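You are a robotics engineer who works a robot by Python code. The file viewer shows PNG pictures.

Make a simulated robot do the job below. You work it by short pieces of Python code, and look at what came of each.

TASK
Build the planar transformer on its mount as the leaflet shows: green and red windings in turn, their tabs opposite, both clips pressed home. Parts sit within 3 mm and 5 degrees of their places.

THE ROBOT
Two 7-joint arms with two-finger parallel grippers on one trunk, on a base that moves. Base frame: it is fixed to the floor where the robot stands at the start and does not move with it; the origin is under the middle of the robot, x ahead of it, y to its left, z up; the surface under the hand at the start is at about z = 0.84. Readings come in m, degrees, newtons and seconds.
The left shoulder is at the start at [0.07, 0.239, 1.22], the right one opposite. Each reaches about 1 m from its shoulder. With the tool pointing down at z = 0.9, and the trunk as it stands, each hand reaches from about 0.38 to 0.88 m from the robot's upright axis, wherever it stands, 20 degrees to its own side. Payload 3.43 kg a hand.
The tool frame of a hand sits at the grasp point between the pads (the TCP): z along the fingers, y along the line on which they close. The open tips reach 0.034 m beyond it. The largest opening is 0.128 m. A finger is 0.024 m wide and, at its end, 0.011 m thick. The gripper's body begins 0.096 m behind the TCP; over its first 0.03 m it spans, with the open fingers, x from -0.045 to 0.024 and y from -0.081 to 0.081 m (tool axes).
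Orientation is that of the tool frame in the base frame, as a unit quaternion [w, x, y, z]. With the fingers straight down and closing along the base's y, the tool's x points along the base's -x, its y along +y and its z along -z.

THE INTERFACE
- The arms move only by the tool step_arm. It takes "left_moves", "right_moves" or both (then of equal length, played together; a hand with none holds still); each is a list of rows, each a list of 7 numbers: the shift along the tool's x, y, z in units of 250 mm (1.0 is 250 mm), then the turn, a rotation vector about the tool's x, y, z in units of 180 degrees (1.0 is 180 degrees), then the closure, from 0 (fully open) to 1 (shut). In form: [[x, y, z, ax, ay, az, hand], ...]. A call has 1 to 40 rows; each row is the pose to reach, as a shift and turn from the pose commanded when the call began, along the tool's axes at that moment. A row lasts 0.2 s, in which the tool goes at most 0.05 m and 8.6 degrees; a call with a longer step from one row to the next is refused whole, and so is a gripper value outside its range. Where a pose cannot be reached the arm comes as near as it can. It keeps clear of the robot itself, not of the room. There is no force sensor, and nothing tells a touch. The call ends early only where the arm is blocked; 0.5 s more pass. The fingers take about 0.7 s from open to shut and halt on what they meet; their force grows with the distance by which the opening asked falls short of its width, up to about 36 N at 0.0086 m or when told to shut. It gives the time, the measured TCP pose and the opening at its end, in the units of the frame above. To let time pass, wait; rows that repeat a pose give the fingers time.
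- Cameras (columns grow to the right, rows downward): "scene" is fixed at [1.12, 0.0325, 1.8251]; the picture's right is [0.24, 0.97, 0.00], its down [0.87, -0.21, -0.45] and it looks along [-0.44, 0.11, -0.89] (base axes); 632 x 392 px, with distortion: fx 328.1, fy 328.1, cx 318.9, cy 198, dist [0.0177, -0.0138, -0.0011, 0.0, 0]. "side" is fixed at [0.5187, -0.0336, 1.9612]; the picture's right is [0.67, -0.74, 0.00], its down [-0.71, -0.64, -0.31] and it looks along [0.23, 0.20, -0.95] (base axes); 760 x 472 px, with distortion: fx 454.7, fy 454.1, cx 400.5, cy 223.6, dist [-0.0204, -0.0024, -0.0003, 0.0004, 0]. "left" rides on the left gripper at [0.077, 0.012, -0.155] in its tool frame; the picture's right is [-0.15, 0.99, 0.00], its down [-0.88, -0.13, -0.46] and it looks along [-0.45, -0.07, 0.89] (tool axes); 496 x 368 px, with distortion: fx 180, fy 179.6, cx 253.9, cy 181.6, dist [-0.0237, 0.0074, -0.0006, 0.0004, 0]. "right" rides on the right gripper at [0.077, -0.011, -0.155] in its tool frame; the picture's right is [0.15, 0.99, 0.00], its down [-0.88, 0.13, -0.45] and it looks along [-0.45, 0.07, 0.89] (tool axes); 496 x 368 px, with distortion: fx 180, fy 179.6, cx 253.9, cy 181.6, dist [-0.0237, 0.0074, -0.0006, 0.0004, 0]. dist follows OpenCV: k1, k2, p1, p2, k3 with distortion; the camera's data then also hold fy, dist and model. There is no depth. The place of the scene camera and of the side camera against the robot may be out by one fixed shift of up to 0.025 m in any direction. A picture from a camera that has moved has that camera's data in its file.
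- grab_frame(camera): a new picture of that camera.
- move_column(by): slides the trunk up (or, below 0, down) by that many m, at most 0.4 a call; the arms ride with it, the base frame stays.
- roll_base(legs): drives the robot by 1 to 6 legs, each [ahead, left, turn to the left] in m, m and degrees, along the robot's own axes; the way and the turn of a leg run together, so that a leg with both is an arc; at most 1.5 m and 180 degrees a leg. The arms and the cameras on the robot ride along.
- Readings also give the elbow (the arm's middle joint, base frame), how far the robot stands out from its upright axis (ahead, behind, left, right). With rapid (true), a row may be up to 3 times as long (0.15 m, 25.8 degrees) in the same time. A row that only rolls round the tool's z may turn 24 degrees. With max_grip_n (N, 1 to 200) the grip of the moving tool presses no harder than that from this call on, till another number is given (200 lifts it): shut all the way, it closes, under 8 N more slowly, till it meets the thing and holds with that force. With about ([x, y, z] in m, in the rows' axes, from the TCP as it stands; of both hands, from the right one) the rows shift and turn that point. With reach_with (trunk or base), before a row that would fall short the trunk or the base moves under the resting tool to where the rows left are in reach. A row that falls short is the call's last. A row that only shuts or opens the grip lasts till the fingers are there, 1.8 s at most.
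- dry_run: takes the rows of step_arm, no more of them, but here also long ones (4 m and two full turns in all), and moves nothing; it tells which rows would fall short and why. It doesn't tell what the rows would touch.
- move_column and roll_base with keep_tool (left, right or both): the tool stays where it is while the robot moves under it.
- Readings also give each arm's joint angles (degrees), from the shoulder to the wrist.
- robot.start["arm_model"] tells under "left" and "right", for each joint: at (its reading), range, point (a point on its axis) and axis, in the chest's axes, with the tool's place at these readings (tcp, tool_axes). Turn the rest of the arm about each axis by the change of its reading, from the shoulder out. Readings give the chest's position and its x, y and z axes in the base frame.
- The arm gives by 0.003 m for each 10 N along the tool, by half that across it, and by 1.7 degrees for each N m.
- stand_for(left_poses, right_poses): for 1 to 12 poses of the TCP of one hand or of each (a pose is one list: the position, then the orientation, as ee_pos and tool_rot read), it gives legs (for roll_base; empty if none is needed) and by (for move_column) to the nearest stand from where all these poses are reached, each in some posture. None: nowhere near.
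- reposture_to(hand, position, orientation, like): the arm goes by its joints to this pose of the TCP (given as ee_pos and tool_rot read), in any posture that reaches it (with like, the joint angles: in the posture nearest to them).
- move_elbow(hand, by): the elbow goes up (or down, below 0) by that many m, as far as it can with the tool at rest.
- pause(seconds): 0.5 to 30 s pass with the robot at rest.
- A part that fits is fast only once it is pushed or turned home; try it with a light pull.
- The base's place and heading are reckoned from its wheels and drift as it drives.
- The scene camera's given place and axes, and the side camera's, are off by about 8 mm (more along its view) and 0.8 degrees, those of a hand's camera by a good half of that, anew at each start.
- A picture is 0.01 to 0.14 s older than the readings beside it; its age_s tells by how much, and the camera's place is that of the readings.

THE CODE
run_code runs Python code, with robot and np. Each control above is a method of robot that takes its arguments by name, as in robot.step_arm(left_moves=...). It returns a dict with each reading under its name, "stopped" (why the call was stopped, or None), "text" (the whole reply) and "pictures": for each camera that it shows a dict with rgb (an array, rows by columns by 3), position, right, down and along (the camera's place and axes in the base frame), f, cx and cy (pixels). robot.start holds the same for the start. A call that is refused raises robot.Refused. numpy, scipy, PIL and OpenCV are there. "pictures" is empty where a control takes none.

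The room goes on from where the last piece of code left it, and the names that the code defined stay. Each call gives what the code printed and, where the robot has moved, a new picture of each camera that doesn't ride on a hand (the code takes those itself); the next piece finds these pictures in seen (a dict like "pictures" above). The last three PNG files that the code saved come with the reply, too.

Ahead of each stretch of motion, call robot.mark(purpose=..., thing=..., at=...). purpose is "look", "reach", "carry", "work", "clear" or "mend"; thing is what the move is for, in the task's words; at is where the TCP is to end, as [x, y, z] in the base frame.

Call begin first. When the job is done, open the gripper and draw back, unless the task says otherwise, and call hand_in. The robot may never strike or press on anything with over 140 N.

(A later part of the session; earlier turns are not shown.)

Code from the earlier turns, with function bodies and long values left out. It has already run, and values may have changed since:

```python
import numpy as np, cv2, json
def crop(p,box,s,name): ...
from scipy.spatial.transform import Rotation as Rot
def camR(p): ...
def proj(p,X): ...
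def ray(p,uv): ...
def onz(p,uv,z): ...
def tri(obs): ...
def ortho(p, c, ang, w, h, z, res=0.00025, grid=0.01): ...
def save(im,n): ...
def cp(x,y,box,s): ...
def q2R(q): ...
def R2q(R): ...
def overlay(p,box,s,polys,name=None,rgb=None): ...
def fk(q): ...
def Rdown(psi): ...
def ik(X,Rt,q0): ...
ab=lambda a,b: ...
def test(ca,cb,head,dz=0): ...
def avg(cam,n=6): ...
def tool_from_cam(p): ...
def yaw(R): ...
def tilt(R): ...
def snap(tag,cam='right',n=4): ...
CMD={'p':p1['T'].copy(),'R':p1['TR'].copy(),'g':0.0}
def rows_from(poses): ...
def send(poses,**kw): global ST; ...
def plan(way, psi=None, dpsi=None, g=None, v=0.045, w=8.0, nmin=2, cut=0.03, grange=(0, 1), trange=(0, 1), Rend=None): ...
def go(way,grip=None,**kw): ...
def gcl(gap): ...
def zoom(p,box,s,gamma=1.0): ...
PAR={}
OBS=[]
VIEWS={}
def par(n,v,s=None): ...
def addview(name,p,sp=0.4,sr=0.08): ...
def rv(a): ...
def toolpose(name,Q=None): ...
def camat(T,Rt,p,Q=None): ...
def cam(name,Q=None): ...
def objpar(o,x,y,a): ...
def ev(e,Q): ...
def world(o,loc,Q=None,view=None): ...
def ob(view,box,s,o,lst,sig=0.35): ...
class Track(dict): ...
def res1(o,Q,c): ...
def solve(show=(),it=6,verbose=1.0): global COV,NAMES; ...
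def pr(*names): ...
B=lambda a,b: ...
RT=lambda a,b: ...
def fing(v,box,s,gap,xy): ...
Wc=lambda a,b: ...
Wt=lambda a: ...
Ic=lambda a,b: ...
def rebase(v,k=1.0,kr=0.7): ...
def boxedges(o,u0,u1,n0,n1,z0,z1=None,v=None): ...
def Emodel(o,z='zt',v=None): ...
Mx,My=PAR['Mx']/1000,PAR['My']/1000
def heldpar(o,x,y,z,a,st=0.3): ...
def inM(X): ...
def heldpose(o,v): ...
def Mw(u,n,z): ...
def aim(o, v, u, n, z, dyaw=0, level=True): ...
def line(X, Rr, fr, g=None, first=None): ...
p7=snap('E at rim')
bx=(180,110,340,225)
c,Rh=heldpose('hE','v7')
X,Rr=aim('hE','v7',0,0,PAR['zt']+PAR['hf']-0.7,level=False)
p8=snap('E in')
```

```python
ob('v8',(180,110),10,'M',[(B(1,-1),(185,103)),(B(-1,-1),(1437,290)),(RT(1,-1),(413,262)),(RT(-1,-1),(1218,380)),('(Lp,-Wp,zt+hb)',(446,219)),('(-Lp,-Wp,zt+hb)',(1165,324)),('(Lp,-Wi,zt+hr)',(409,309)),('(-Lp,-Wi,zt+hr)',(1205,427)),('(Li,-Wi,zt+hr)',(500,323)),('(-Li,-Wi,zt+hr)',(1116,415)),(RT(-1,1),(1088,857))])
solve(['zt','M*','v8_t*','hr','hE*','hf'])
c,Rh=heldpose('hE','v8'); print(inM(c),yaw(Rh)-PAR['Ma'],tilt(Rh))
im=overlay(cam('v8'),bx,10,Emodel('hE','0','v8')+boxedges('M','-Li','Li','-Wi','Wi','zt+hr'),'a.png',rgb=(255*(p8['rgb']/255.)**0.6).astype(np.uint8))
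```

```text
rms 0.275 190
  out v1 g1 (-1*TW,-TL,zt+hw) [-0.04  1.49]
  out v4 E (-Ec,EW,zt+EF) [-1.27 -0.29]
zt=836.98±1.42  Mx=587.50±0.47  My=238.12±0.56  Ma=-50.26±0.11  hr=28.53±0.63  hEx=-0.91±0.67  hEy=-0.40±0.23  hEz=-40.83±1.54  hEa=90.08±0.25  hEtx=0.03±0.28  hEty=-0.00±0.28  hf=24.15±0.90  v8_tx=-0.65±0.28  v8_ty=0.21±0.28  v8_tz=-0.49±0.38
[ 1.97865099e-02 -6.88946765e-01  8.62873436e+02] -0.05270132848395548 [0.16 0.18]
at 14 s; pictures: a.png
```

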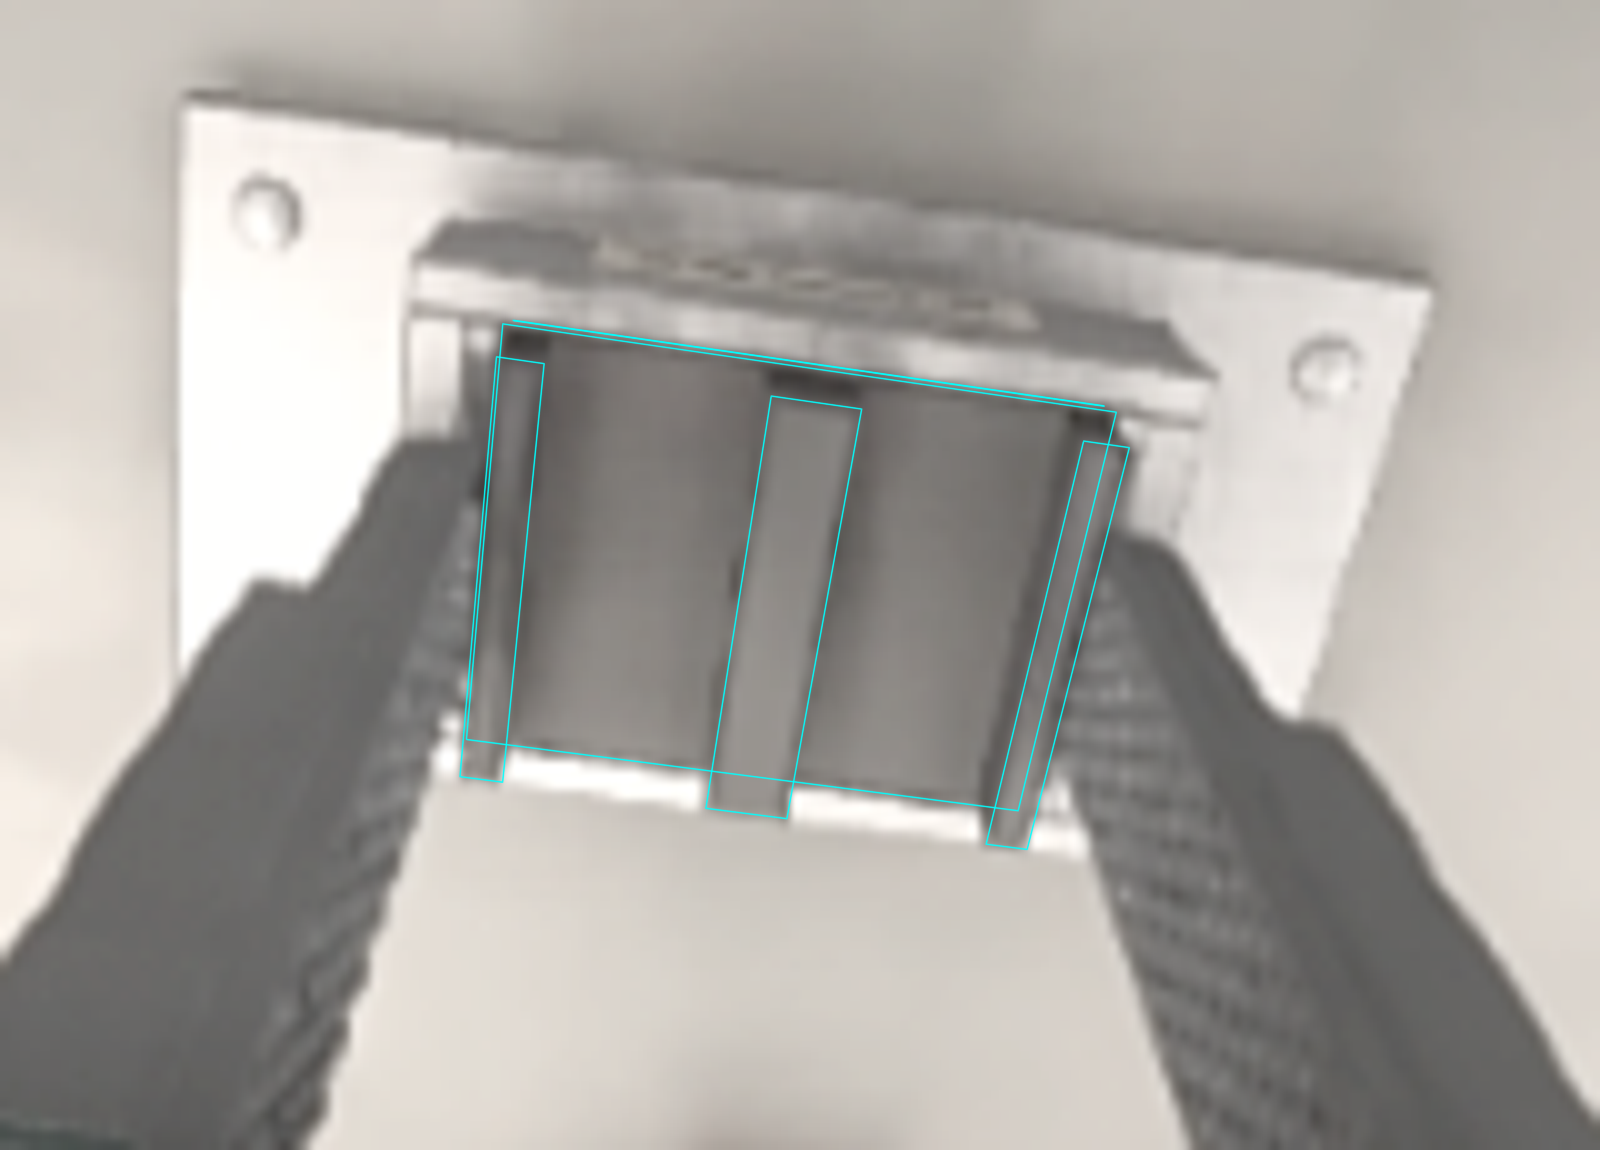

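```python
robot.mark(purpose='clear',thing='E core',at=[Mx,My,0.94])
c=CMD['p'].copy(); Rr=CMD['R']
send([(c+[0,0,0.002],Rr,gcl(0.082))])
p9=snap('E released'); addview('v9',p9,0.5)
save(zoom(p9,bx,10,0.7),'b.png')
G=world('g1',(0,-10.6,0))
robot.mark(purpose='reach',thing='first green winding',at=[G[0],G[1],0.885])
go([[c[0],c[1],0.945],[G[0],G[1],0.945],[G[0],G[1],0.915]],psi=PAR['g1a']+180,g=0,v=0.035,trange=(0.08,0.92),grange=(0.05,0.6))
p10=snap('above g1'); addview('v10',p10,0.5)
def Wmodel(o,z='zt+hw',v=None):
    return [[world(o,'(%s,%s,%s)'%(a,b,z),view=v) for a,b in [('WW','WL'),('WW','-WL'),('TW','-WL'),('TW','-TL'),('-TW','-TL'),('-TW','-WL'),('-WW','-WL'),('-WW','WL')]]]
overlay(cam('v10'),(150,10,400,235),6,sum([Wmodel(o) for o in ['g1','g2','r1','r2']],[]),'a.png')
```

```text
t 15.0 stopped None cmd [0.5884 0.2364 0.9023] read [0.5877, 0.2366, 0.905] gap 0.0814
E released # 8 read [0.5877 0.2366 0.905 ] cam-> [0.587  0.2364 0.9033] yaw -140.38/-140.28 tilt [-0.11 -0.04] [-0.07 -0.11] gap 0.0814 q [84.1, 29.1, -95.2, 118.6, -98.5, 85.3, -78.4]
t 18.7 stopped None cmd [0.8303 0.2082 0.915 ] read [0.8295, 0.2068, 0.9157] gap 0.126
above g1 # 9 read [0.8295 0.2068 0.9157] cam-> [0.8303 0.2061 0.914 ] yaw 129.95/129.98 tilt [ 0.1  -0.05] [ 0.21 -0.1 ] gap 0.126 q [83.5, 47.2, -91.0, 98.1, -95.5, 84.9, -27.5]
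at 19 s; pictures: scene, side, b.png, a.png
```

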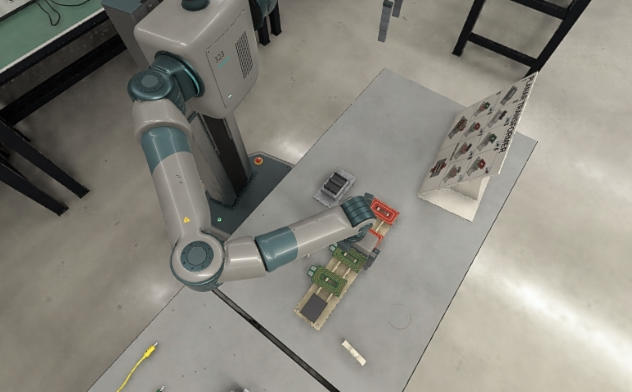

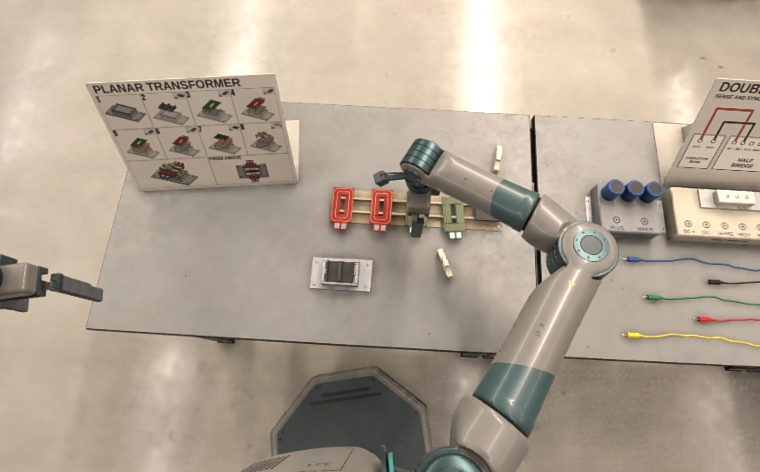

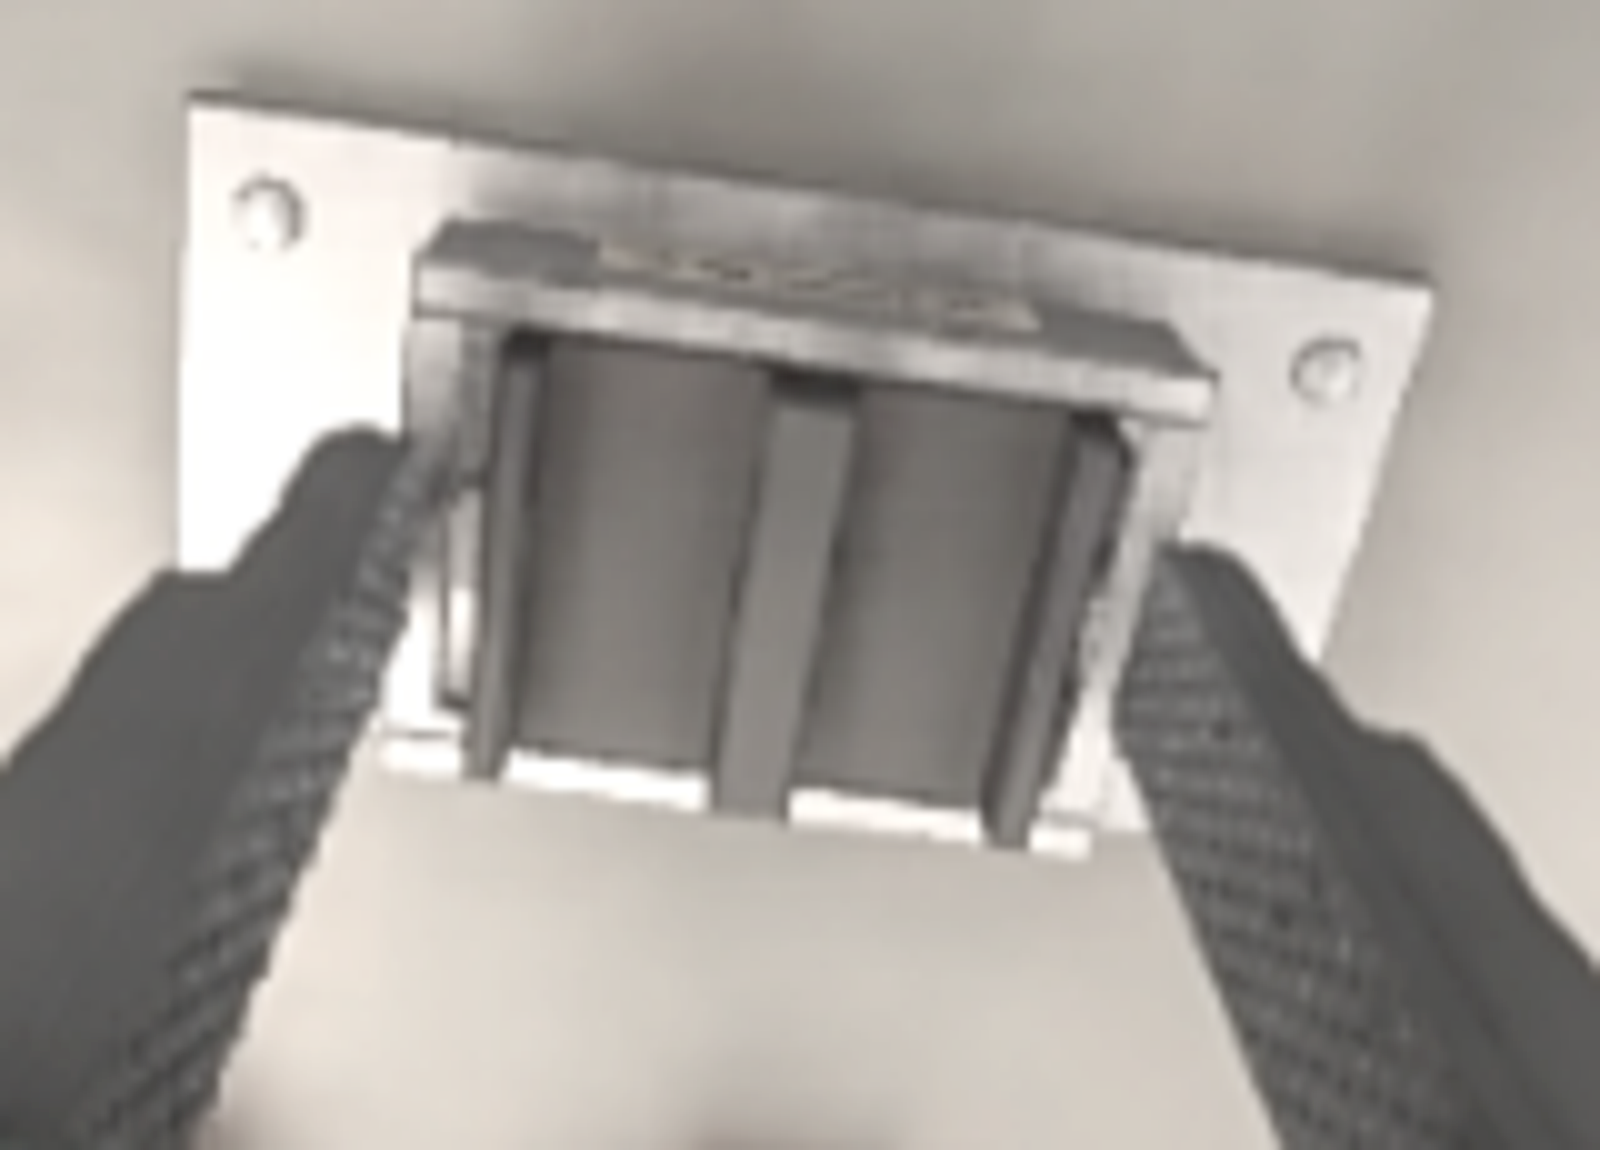

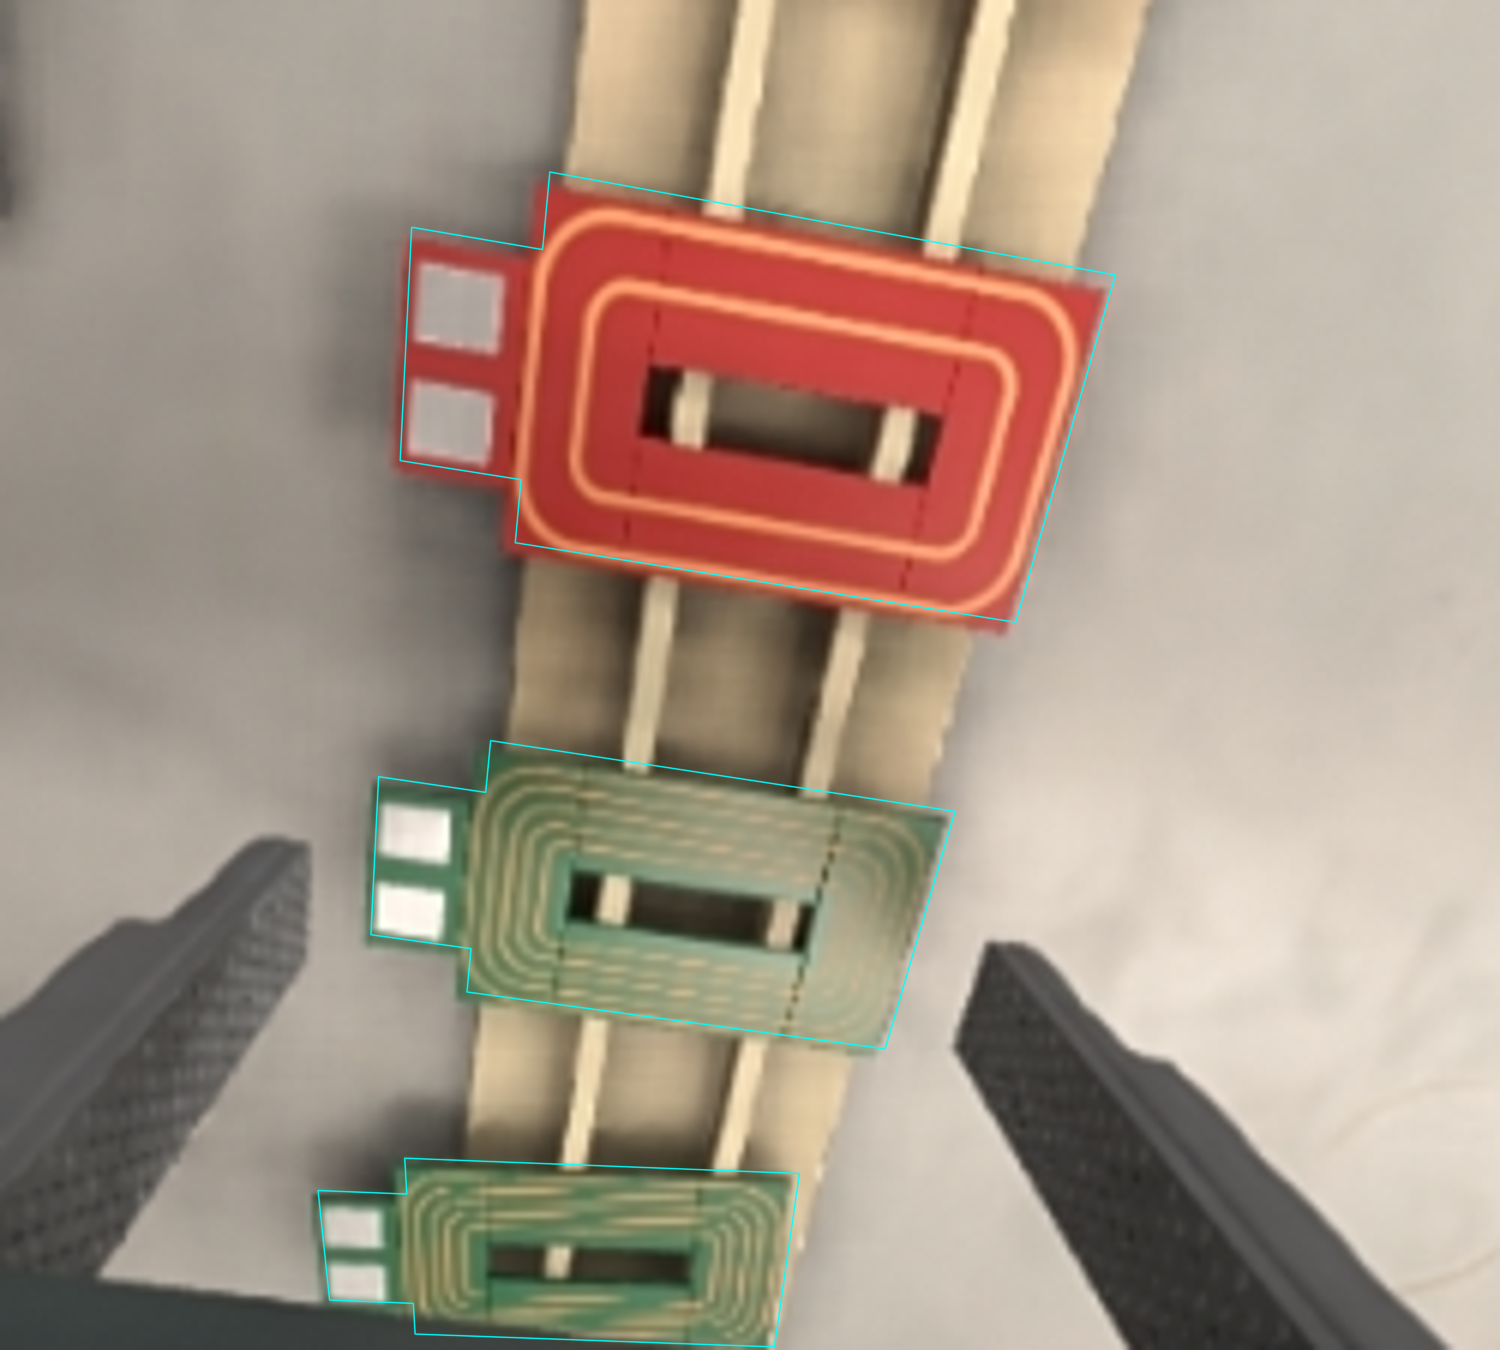

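```python
save(zoom(p10,(205,30,345,125),11),'a.png')
save(zoom(p10,(190,122,330,238),11),'b.png')
save(zoom(p10,(0,0,496,368),3),'c.png')
```

```text
at 19 s; pictures: a.png, b.png, c.png
```

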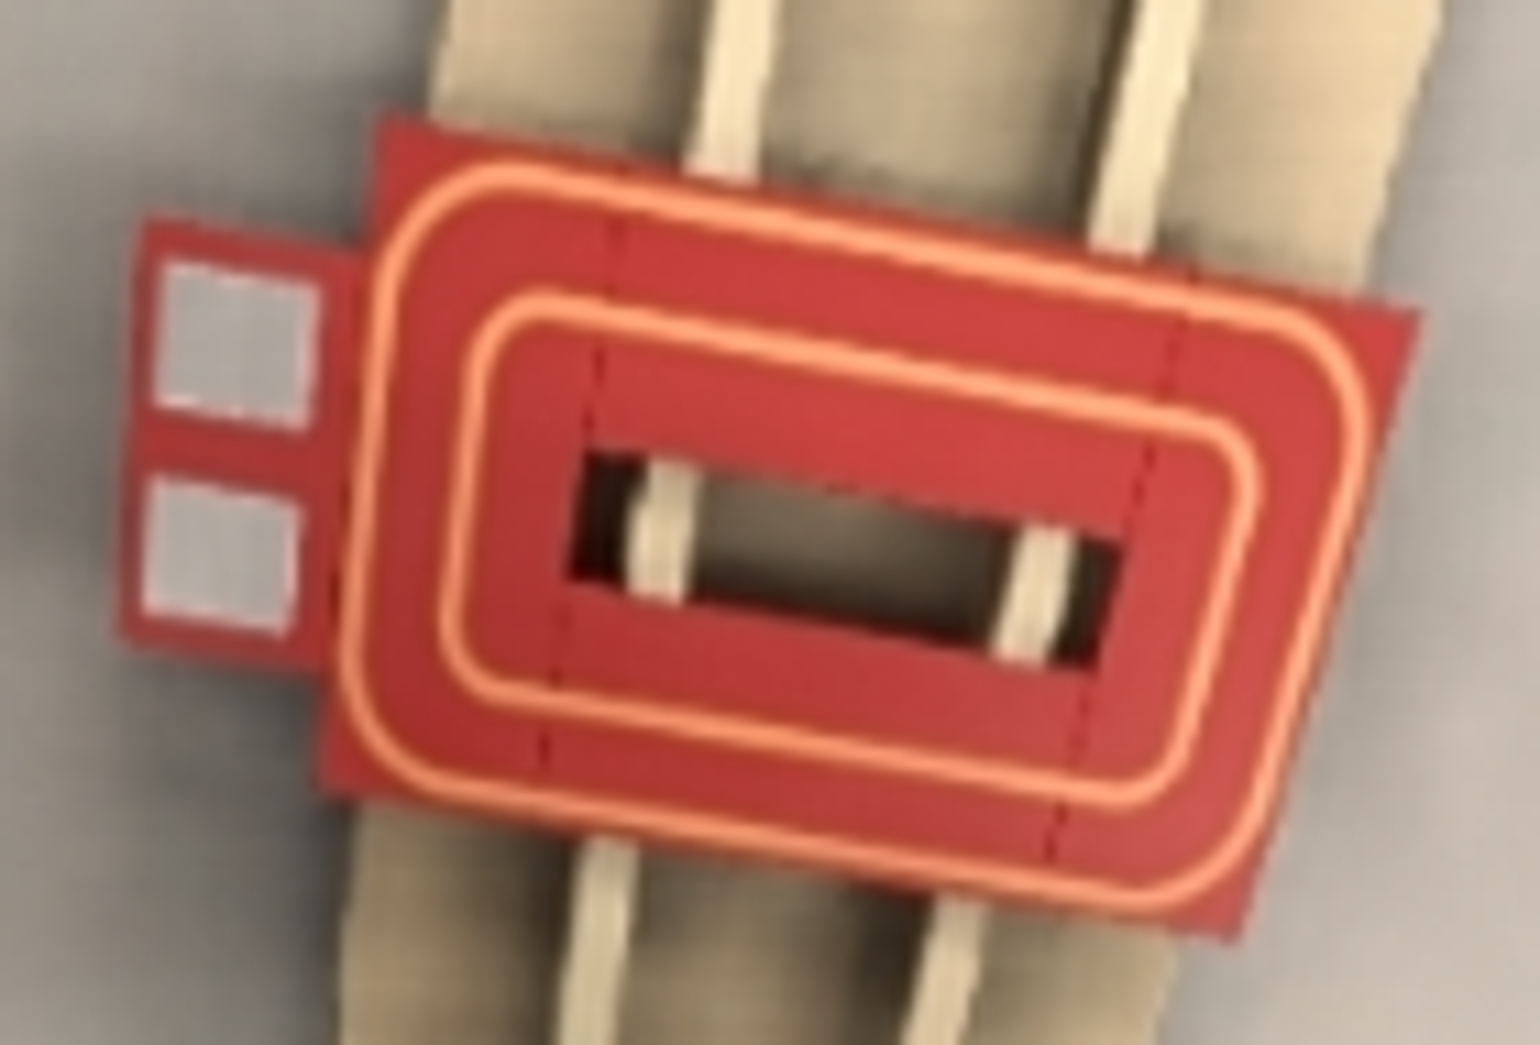

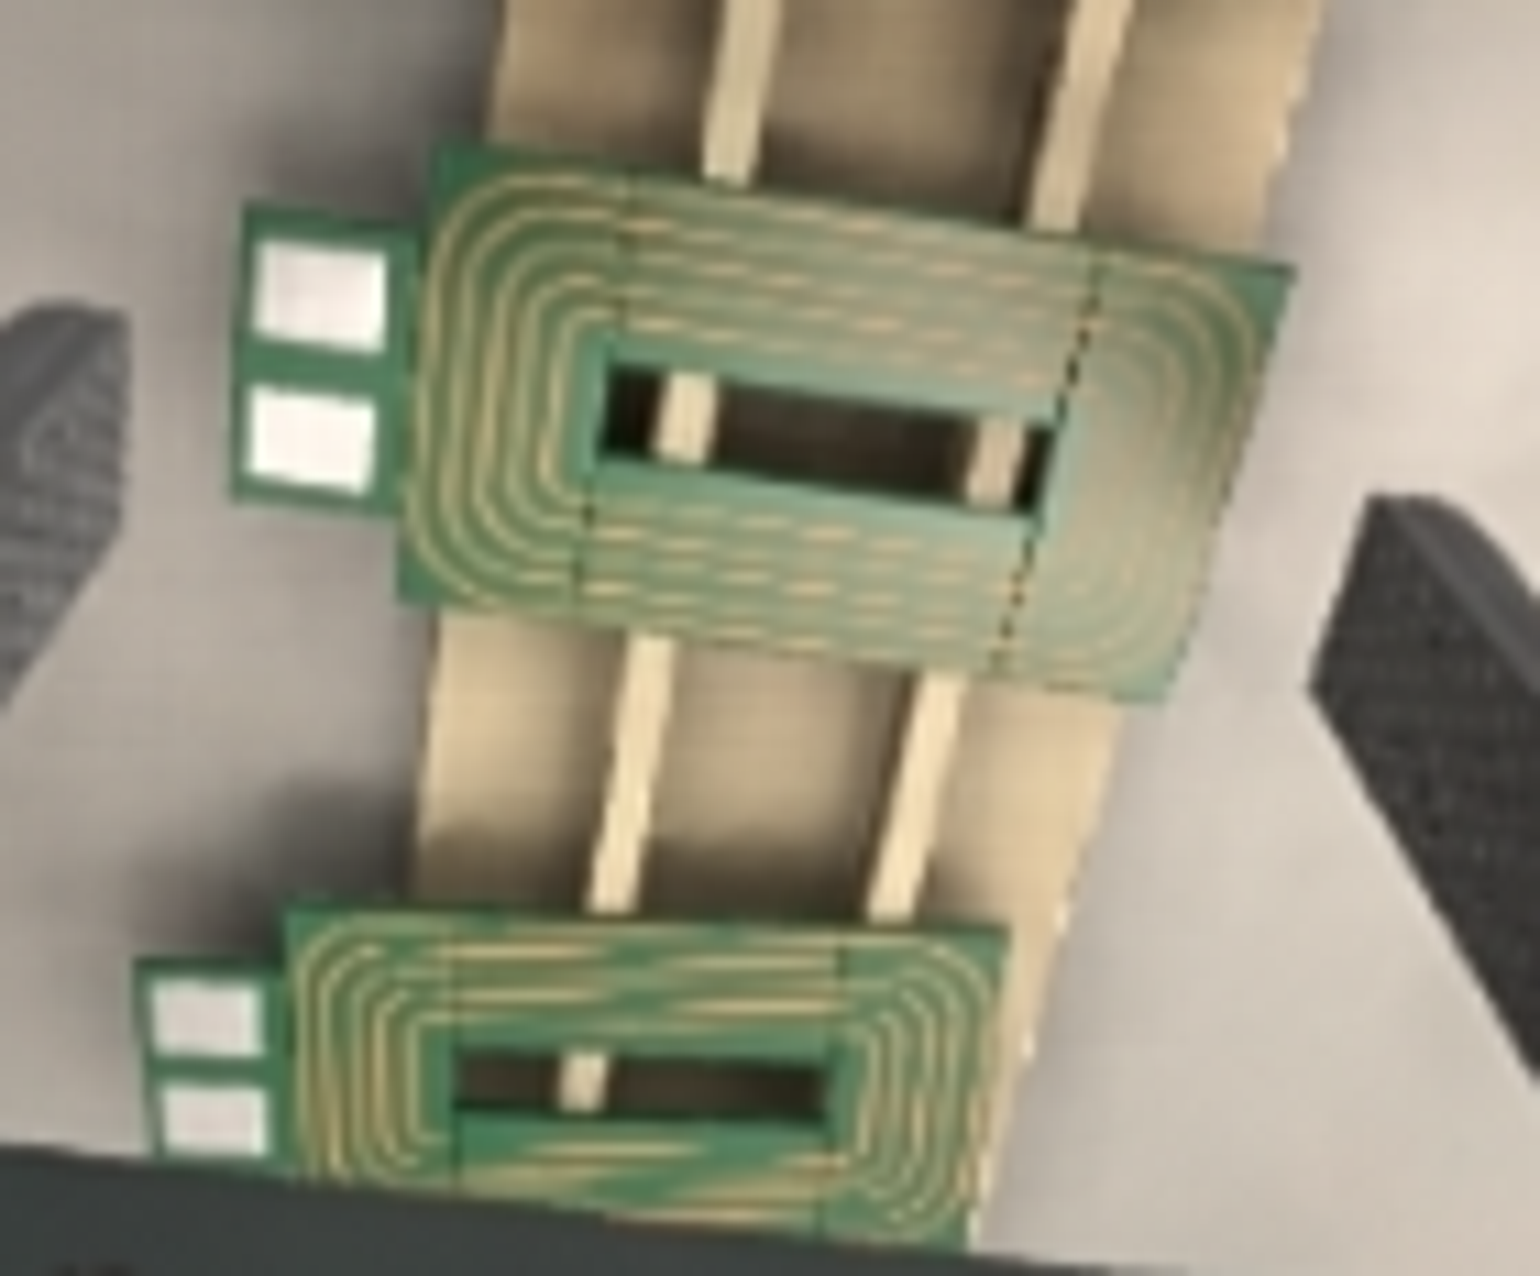

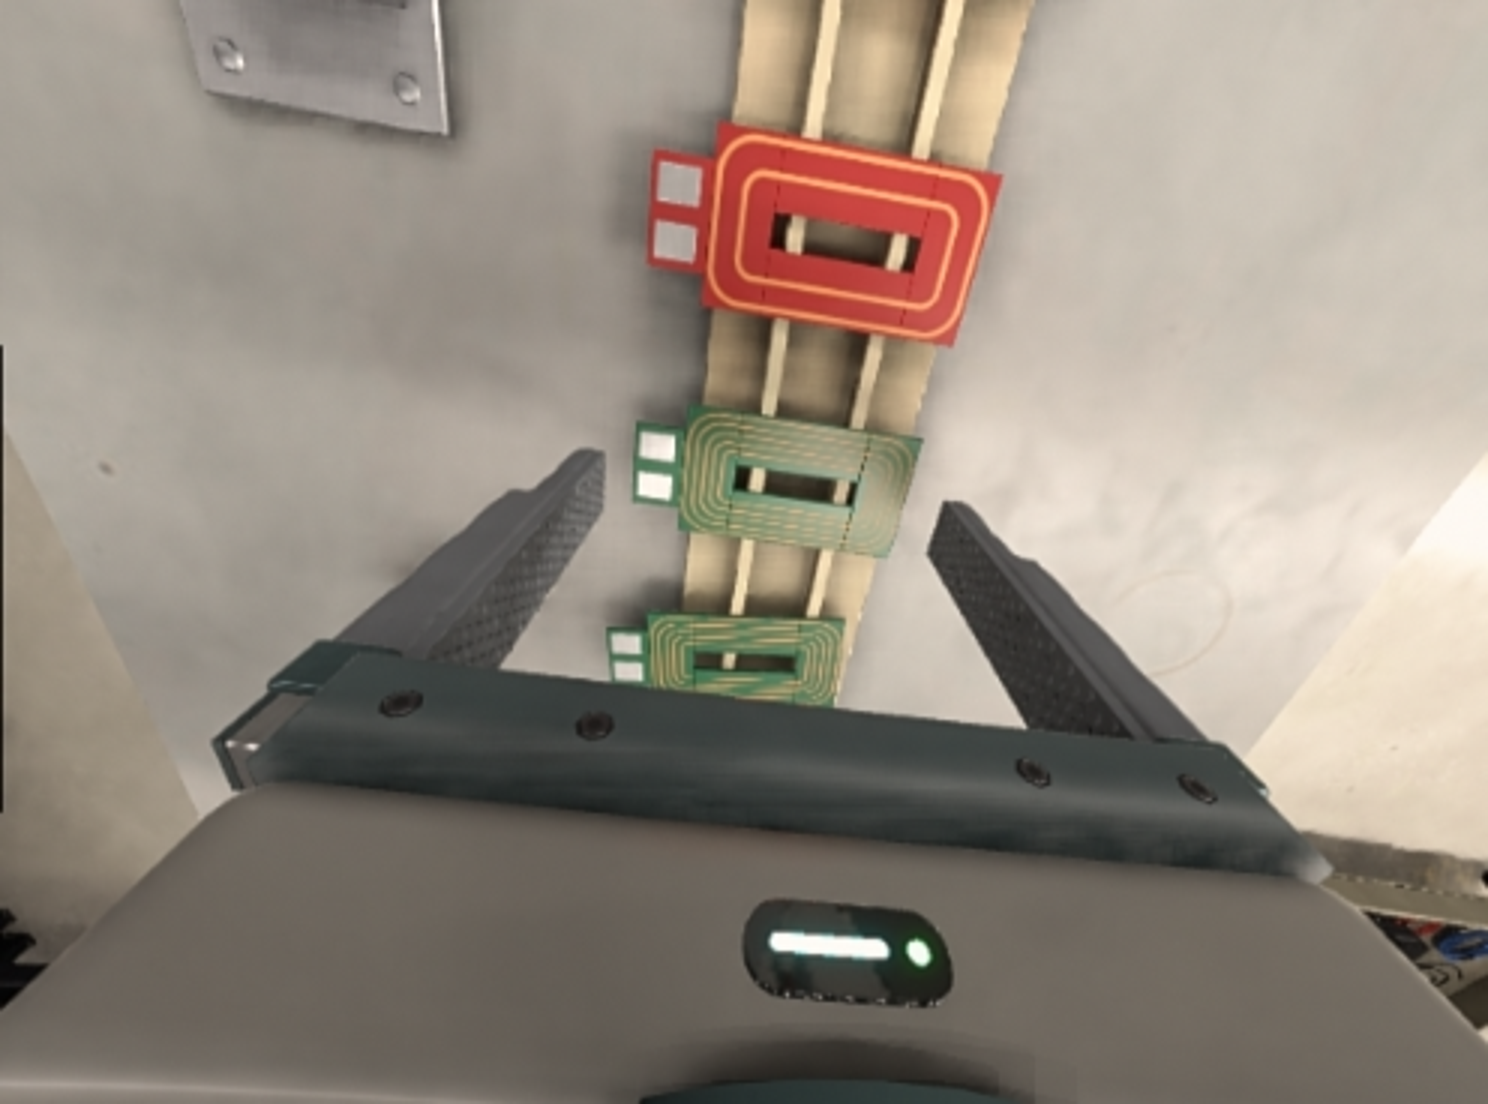

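```python
par('th',2.2,0.4); par('SL',25.5,3); par('SW',5.6,3); par('Pu',8,3); par('Pn',58,3)
def W_(u,n,low=False,z='zt+hw'): return '(%s,%s,%s%s)'%(u,n,z,'-th' if low else '')
ob('v10',(205,30),11,'r2',[(W_('-WW','-WL'),(378,115)),(W_('-WW','WL'),(1426,310)),(W_('WW','WL'),(1237,945)),(W_('WW','-WL'),(318,790)),(W_('-TW','-TL'),(139,216)),(W_('TW','-TL'),(116,642)),(W_('-SW','-SL'),(587,447)),(W_('-SW','SL'),(1127,541)),(W_('SW','SL'),(1097,676)),(W_('SW','-SL'),(566,582))],0.3)
ob('v10',(190,122),11,'g1',[(W_('-WW','-WL',1),(437,139)),(W_('-WW','WL',1),(1297,266)),(W_('WW','WL'),(1164,706)),(W_('WW','-WL'),(395,601)),(W_('-TW','-TL',1),(243,200)),(W_('TW','-TL'),(227,499)),(W_('-SW','-SL'),(608,361)),(W_('-SW','SL'),(1059,425)),(W_('SW','SL'),(1036,519)),(W_('SW','-SL'),(595,460))],0.3)
ob('v10',(190,122),11,'g2',[(W_('-WW','-WL',1),(286,900)),(W_('-WW','WL',1),(1011,924)),(W_('-TW','-TL',1),(132,957)),(W_('-SW','-SL'),(451,1043)),(W_('-SW','SL'),(836,1058)),(W_('SW','SL'),(827,1130)),(W_('SW','-SL'),(454,1115))],0.4)
ob('v10',(0,0),3,'M',[(B(1,1),(447,135)),(B(1,-1),(206,91))],0.5)
fing('v10',(190,122),11,.126,[(130,319),(121,540),(1369,493),(1309,686)])
def pads(v,o,red,z='zt+hw',sides=(1,-1),sig=0.2,add=True):
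    c=cam(v); im=VIEWS[v]['p']['rgb'][...,1 if red else 0].astype(np.float32); out=[]
    for s in sides:
        sh=np.zeros(2)
        for it in range(4):
            g=np.linspace(-7.8,7.8,53); pu,pn=s*PAR['Pu'],-PAR['Pn']; zz=ev(z,PAR)
            c0=world(o,(pu,pn,zz),view=v); eu=world(o,(pu+1,pn,zz),view=v)-c0; en=world(o,(pu,pn+1,zz),view=v)-c0
            A,Bn=np.meshgrid(g+sh[0],g+sh[1]); uv=proj(c,c0+A[...,None]*eu+Bn[...,None]*en).astype(np.float32)
            val=cv2.remap(im,uv[...,0],uv[...,1],cv2.INTER_CUBIC); lo_,hi_=np.percentile(val,[8,70])
            w=np.clip(((val-lo_)/(hi_-lo_)-0.3)/0.4,0,1); sh=np.array([(w*A).sum(),(w*Bn).sum()])/w.sum()
        uvc=proj(c,c0+sh[0]*eu+sh[1]*en); out.append(sh.round(2))
        if add: OBS.append(dict(v=v,o=o,loc='(%d*Pu,-Pn,%s)'%(s,z),uv=uvc,sig=sig))
    print('pads',v,o,out)
solve(['zt','hw','th','SL','SW','WW','WL','TL','TW','g1*','ct*'])
for v,o in [('v10','g1'),('v10','g2'),('v10','r2'),('v2','g2'),('v2','r1'),('v2','r2'),('v1','g1'),('v1','g2'),('v1','r1'),('v1','r2')]: pads(v,o,o[0]=='r')
solve(['zt','hw','th','SL','SW','WW','WL','TL','TW','g1*','ct*','cr*','Pu','Pn','v10*','hr'])
def sd(expr):
    g=np.array([ (ev(expr,{**PAR,n:PAR[n]+1e-3})-ev(expr,PAR))/1e-3 for n in NAMES]); return round(ev(expr,PAR),2),round(float(np.sqrt(g@COV@g)),2)
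print(sd('zt+hw'),sd('zt+hw+fz'),sd('zt+hr'))
```

```text
rms 0.277 223
  out v1 g1 (-1*TW,-TL,zt+hw) [0.03 1.53]
  out v1 g1 (1*WW,-1*WL,zt+hw) [ 0.16 -1.28]
  out v1 r1 (1*WW,-1*WL,zt+hw) [ 0.13 -1.33]
  out v4 E (-Ec,EW,zt+EF) [-1.26 -0.29]
ctx=0.04±0.49  cty=-3.51±0.36  ctz=-0.05±0.93  zt=839.19±1.02  WL=47.01±0.16  WW=27.34±0.12  TL=67.54±0.23  TW=17.06±0.13  hw=18.51±0.77  g1x=837.20±0.53  g1y=213.58±0.36  g1a=-50.31±0.17  th=1.87±0.32  SL=25.70±0.13  SW=5.77±0.11
pads v10 g1 [array([ 0.47, -0.14]), array([-0.4,  0. ])]
pads v10 g2 [array([ 0.53, -0.32]), array([-0.57, -0.27])]
pads v10 r2 [array([ 0.33, -0.18]), array([-0.65, -0.05])]
pads v2 g2 [array([1.17, 0.68]), array([0.08, 0.45])]
pads v2 r1 [array([0.74, 0.22]), array([-0.47,  0.57])]
pads v2 r2 [array([0.93, 0.41]), array([-0.2,  0.5])]
pads v1 g1 [array([0.73, 0.65]), array([-0.2 ,  0.51])]
pads v1 g2 [array([0.75, 0.27]), array([-0.43,  0.32])]
pads v1 r1 [array([0.54, 0.17]), array([-0.29,  0.35])]
pads v1 r2 [array([0.6, 0.5]), array([-0.09,  0.41])]
rms 0.269 243
  out v1 g1 (-1*TW,-TL,zt+hw) [-0.07  1.62]
  out v1 r1 (1*WW,-1*WL,zt+hw) [ 0.08 -1.28]
  out v4 E (-Ec,EW,zt+EF) [-1.26 -0.29]
ctx=-0.01±0.47  crx=0.14±0.07  cty=-3.54±0.35  cry=0.23±0.09  ctz=-0.01±0.92  crz=0.02±0.08  zt=839.09±1.01  hr=28.58±0.59  WL=46.97±0.15  WW=27.29±0.11  TL=67.51±0.21  TW=17.04±0.13  hw=18.99±0.73  g1x=837.21±0.51  g1y=213.65±0.35  g1a=-50.28±0.15  v10_tx=0.00±0.37  v10_rx=0.02±0.07  v10_ty=0.40±0.44  v10_ry=0.01±0.07  v10_tz=-0.31±0.33  v10_rz=0.01±0.06  th=1.91±0.31  SL=25.66±0.13  SW=5.76±0.11  Pu=8.48±0.07  Pn=57.92±0.17
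(np.float64(858.07), 1.04) (np.float64(892.08), 1.0) (np.float64(867.67), 1.02)
at 19 s; pictures: none, as the robot has not moved
```

```python
rebase('v10',0.8)
def wgrip(o,depth):
    G=world(o,(0,(PAR['WL']-PAR['TL'])/2,PAR['zt']+PAR['hw']+34-depth)); return G
X=wgrip('g1',5.0); Rr=Rdown(PAR['g1a']+180)
send(line(X,Rr,[0.25,0.6,0.88,1]))
p11=snap('at g1'); addview('v11',p11,0.5)
bw=(185,122,335,222)
overlay(cam('v11'),bw,10,Wmodel('g1'),'a.png')
```

```text
rebase [-0.36 -1.37 -0.46] [-0.05 -0.15  0.16]
t 19.8 stopped None cmd [0.8293 0.2071 0.8871] read [0.8296, 0.2084, 0.8873] gap 0.126
at g1 # 10 read [0.8296 0.2084 0.8873] cam-> [0.8297 0.2082 0.8868] yaw 129.95/129.90 tilt [ 0.1  -0.05] [ 0.21 -0.02] gap 0.126 q [81.2, 46.6, -91.7, 97.1, -97.3, 82.7, -27.7]
at 20 s; pictures: scene, side, a.png
```

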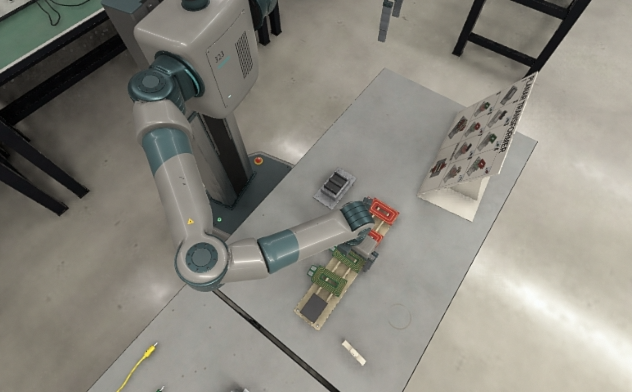

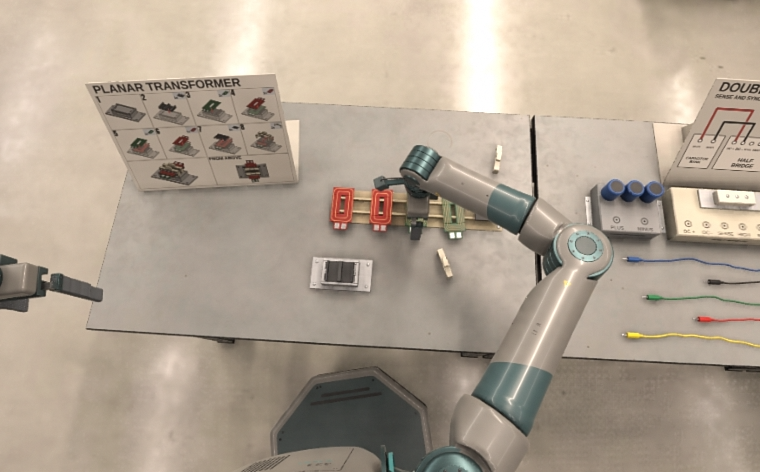

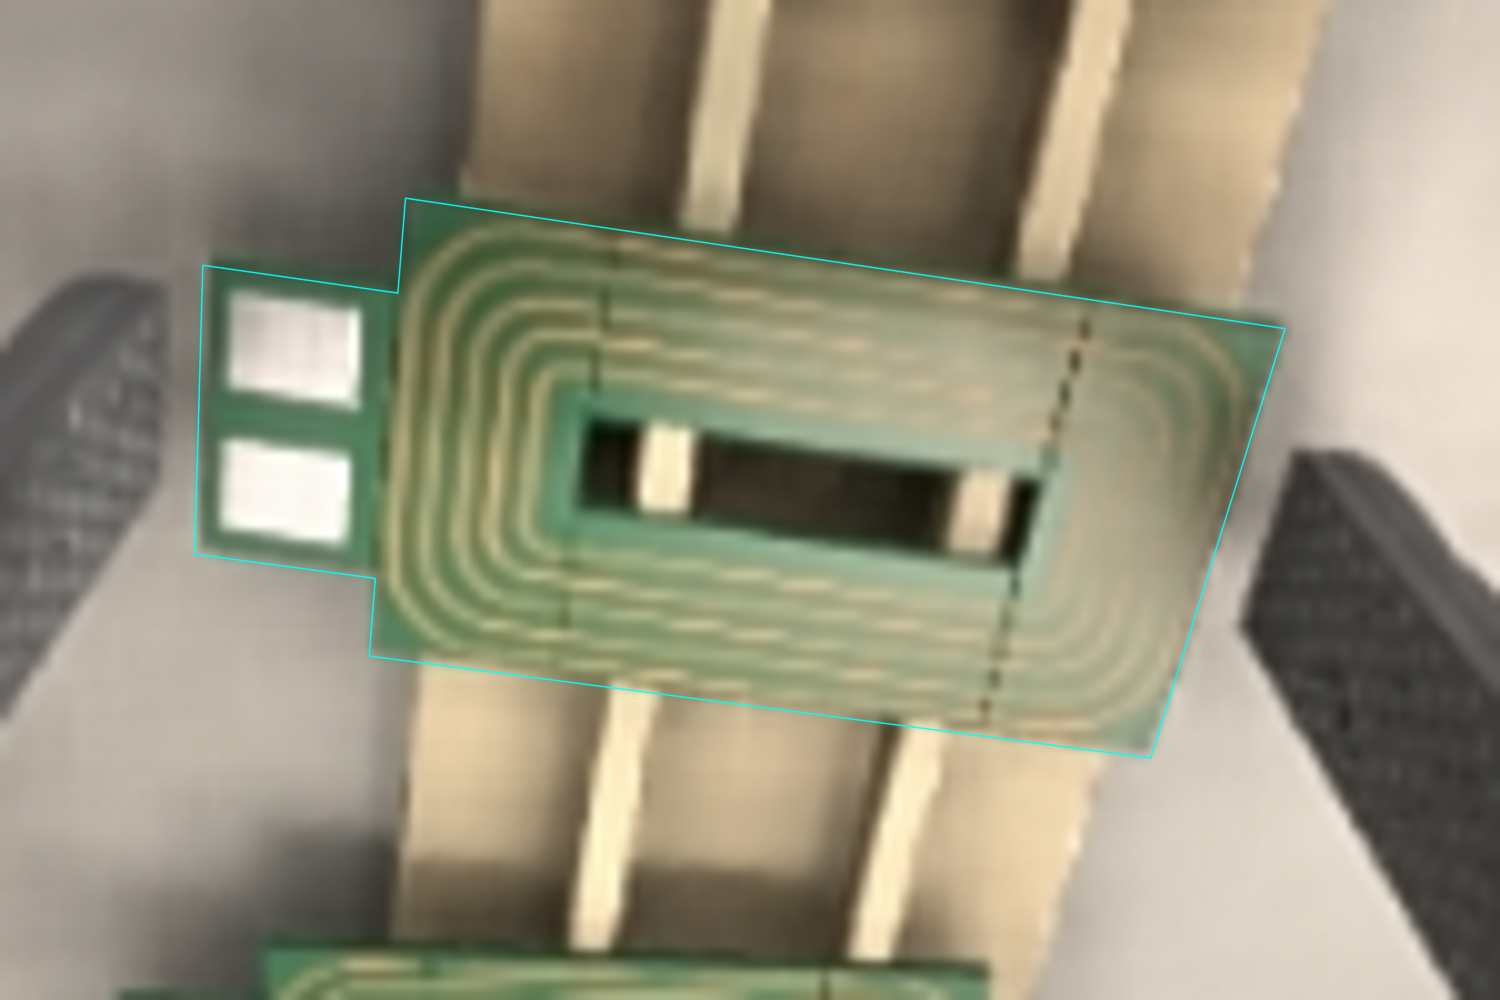

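```python
pads('v11','g1',False); pads('v11','r2',True)
ob('v11',(185,122),10,'g1',[(W_('-WW','-WL',1),(407,187)),(W_('-WW','WL',1),(1283,320)),(W_('WW','WL'),(1151,757)),(W_('WW','-WL'),(370,655)),(W_('-TW','-TL',1),(206,256)),(W_('TW','-TL'),(195,553)),(W_('-SW','-SL'),(588,413)),(W_('-SW','SL'),(1044,479)),(W_('SW','SL'),(1017,574)),(W_('SW','-SL'),(577,514))],0.35)
send([(CMD['p'],CMD['R'],1.0)],max_grip_n=12)
p12=snap('g1 gripped'); addview('v12',p12,0.5)
save(zoom(p12,bw,10),'a.png')
```

```text
pads v11 g1 [array([-0.63,  0.37]), array([-0.43,  0.68])]
pads v11 r2 [array([-0.4 ,  0.47]), array([-0.33,  0.55])]
t 21.2 stopped None cmd [0.8293 0.2071 0.8871] read [0.8292, 0.2086, 0.8874] gap 0.1136
g1 gripped # 11 read [0.8292 0.2086 0.8874] cam-> [0.8291 0.2083 0.8878] yaw 129.95/129.98 tilt [ 0.06 -0.15] [ 0.13 -0.27] gap 0.1136 q [81.2, 46.5, -91.7, 97.0, -97.2, 82.9, -27.7]
at 21 s; pictures: scene, side, a.png
```

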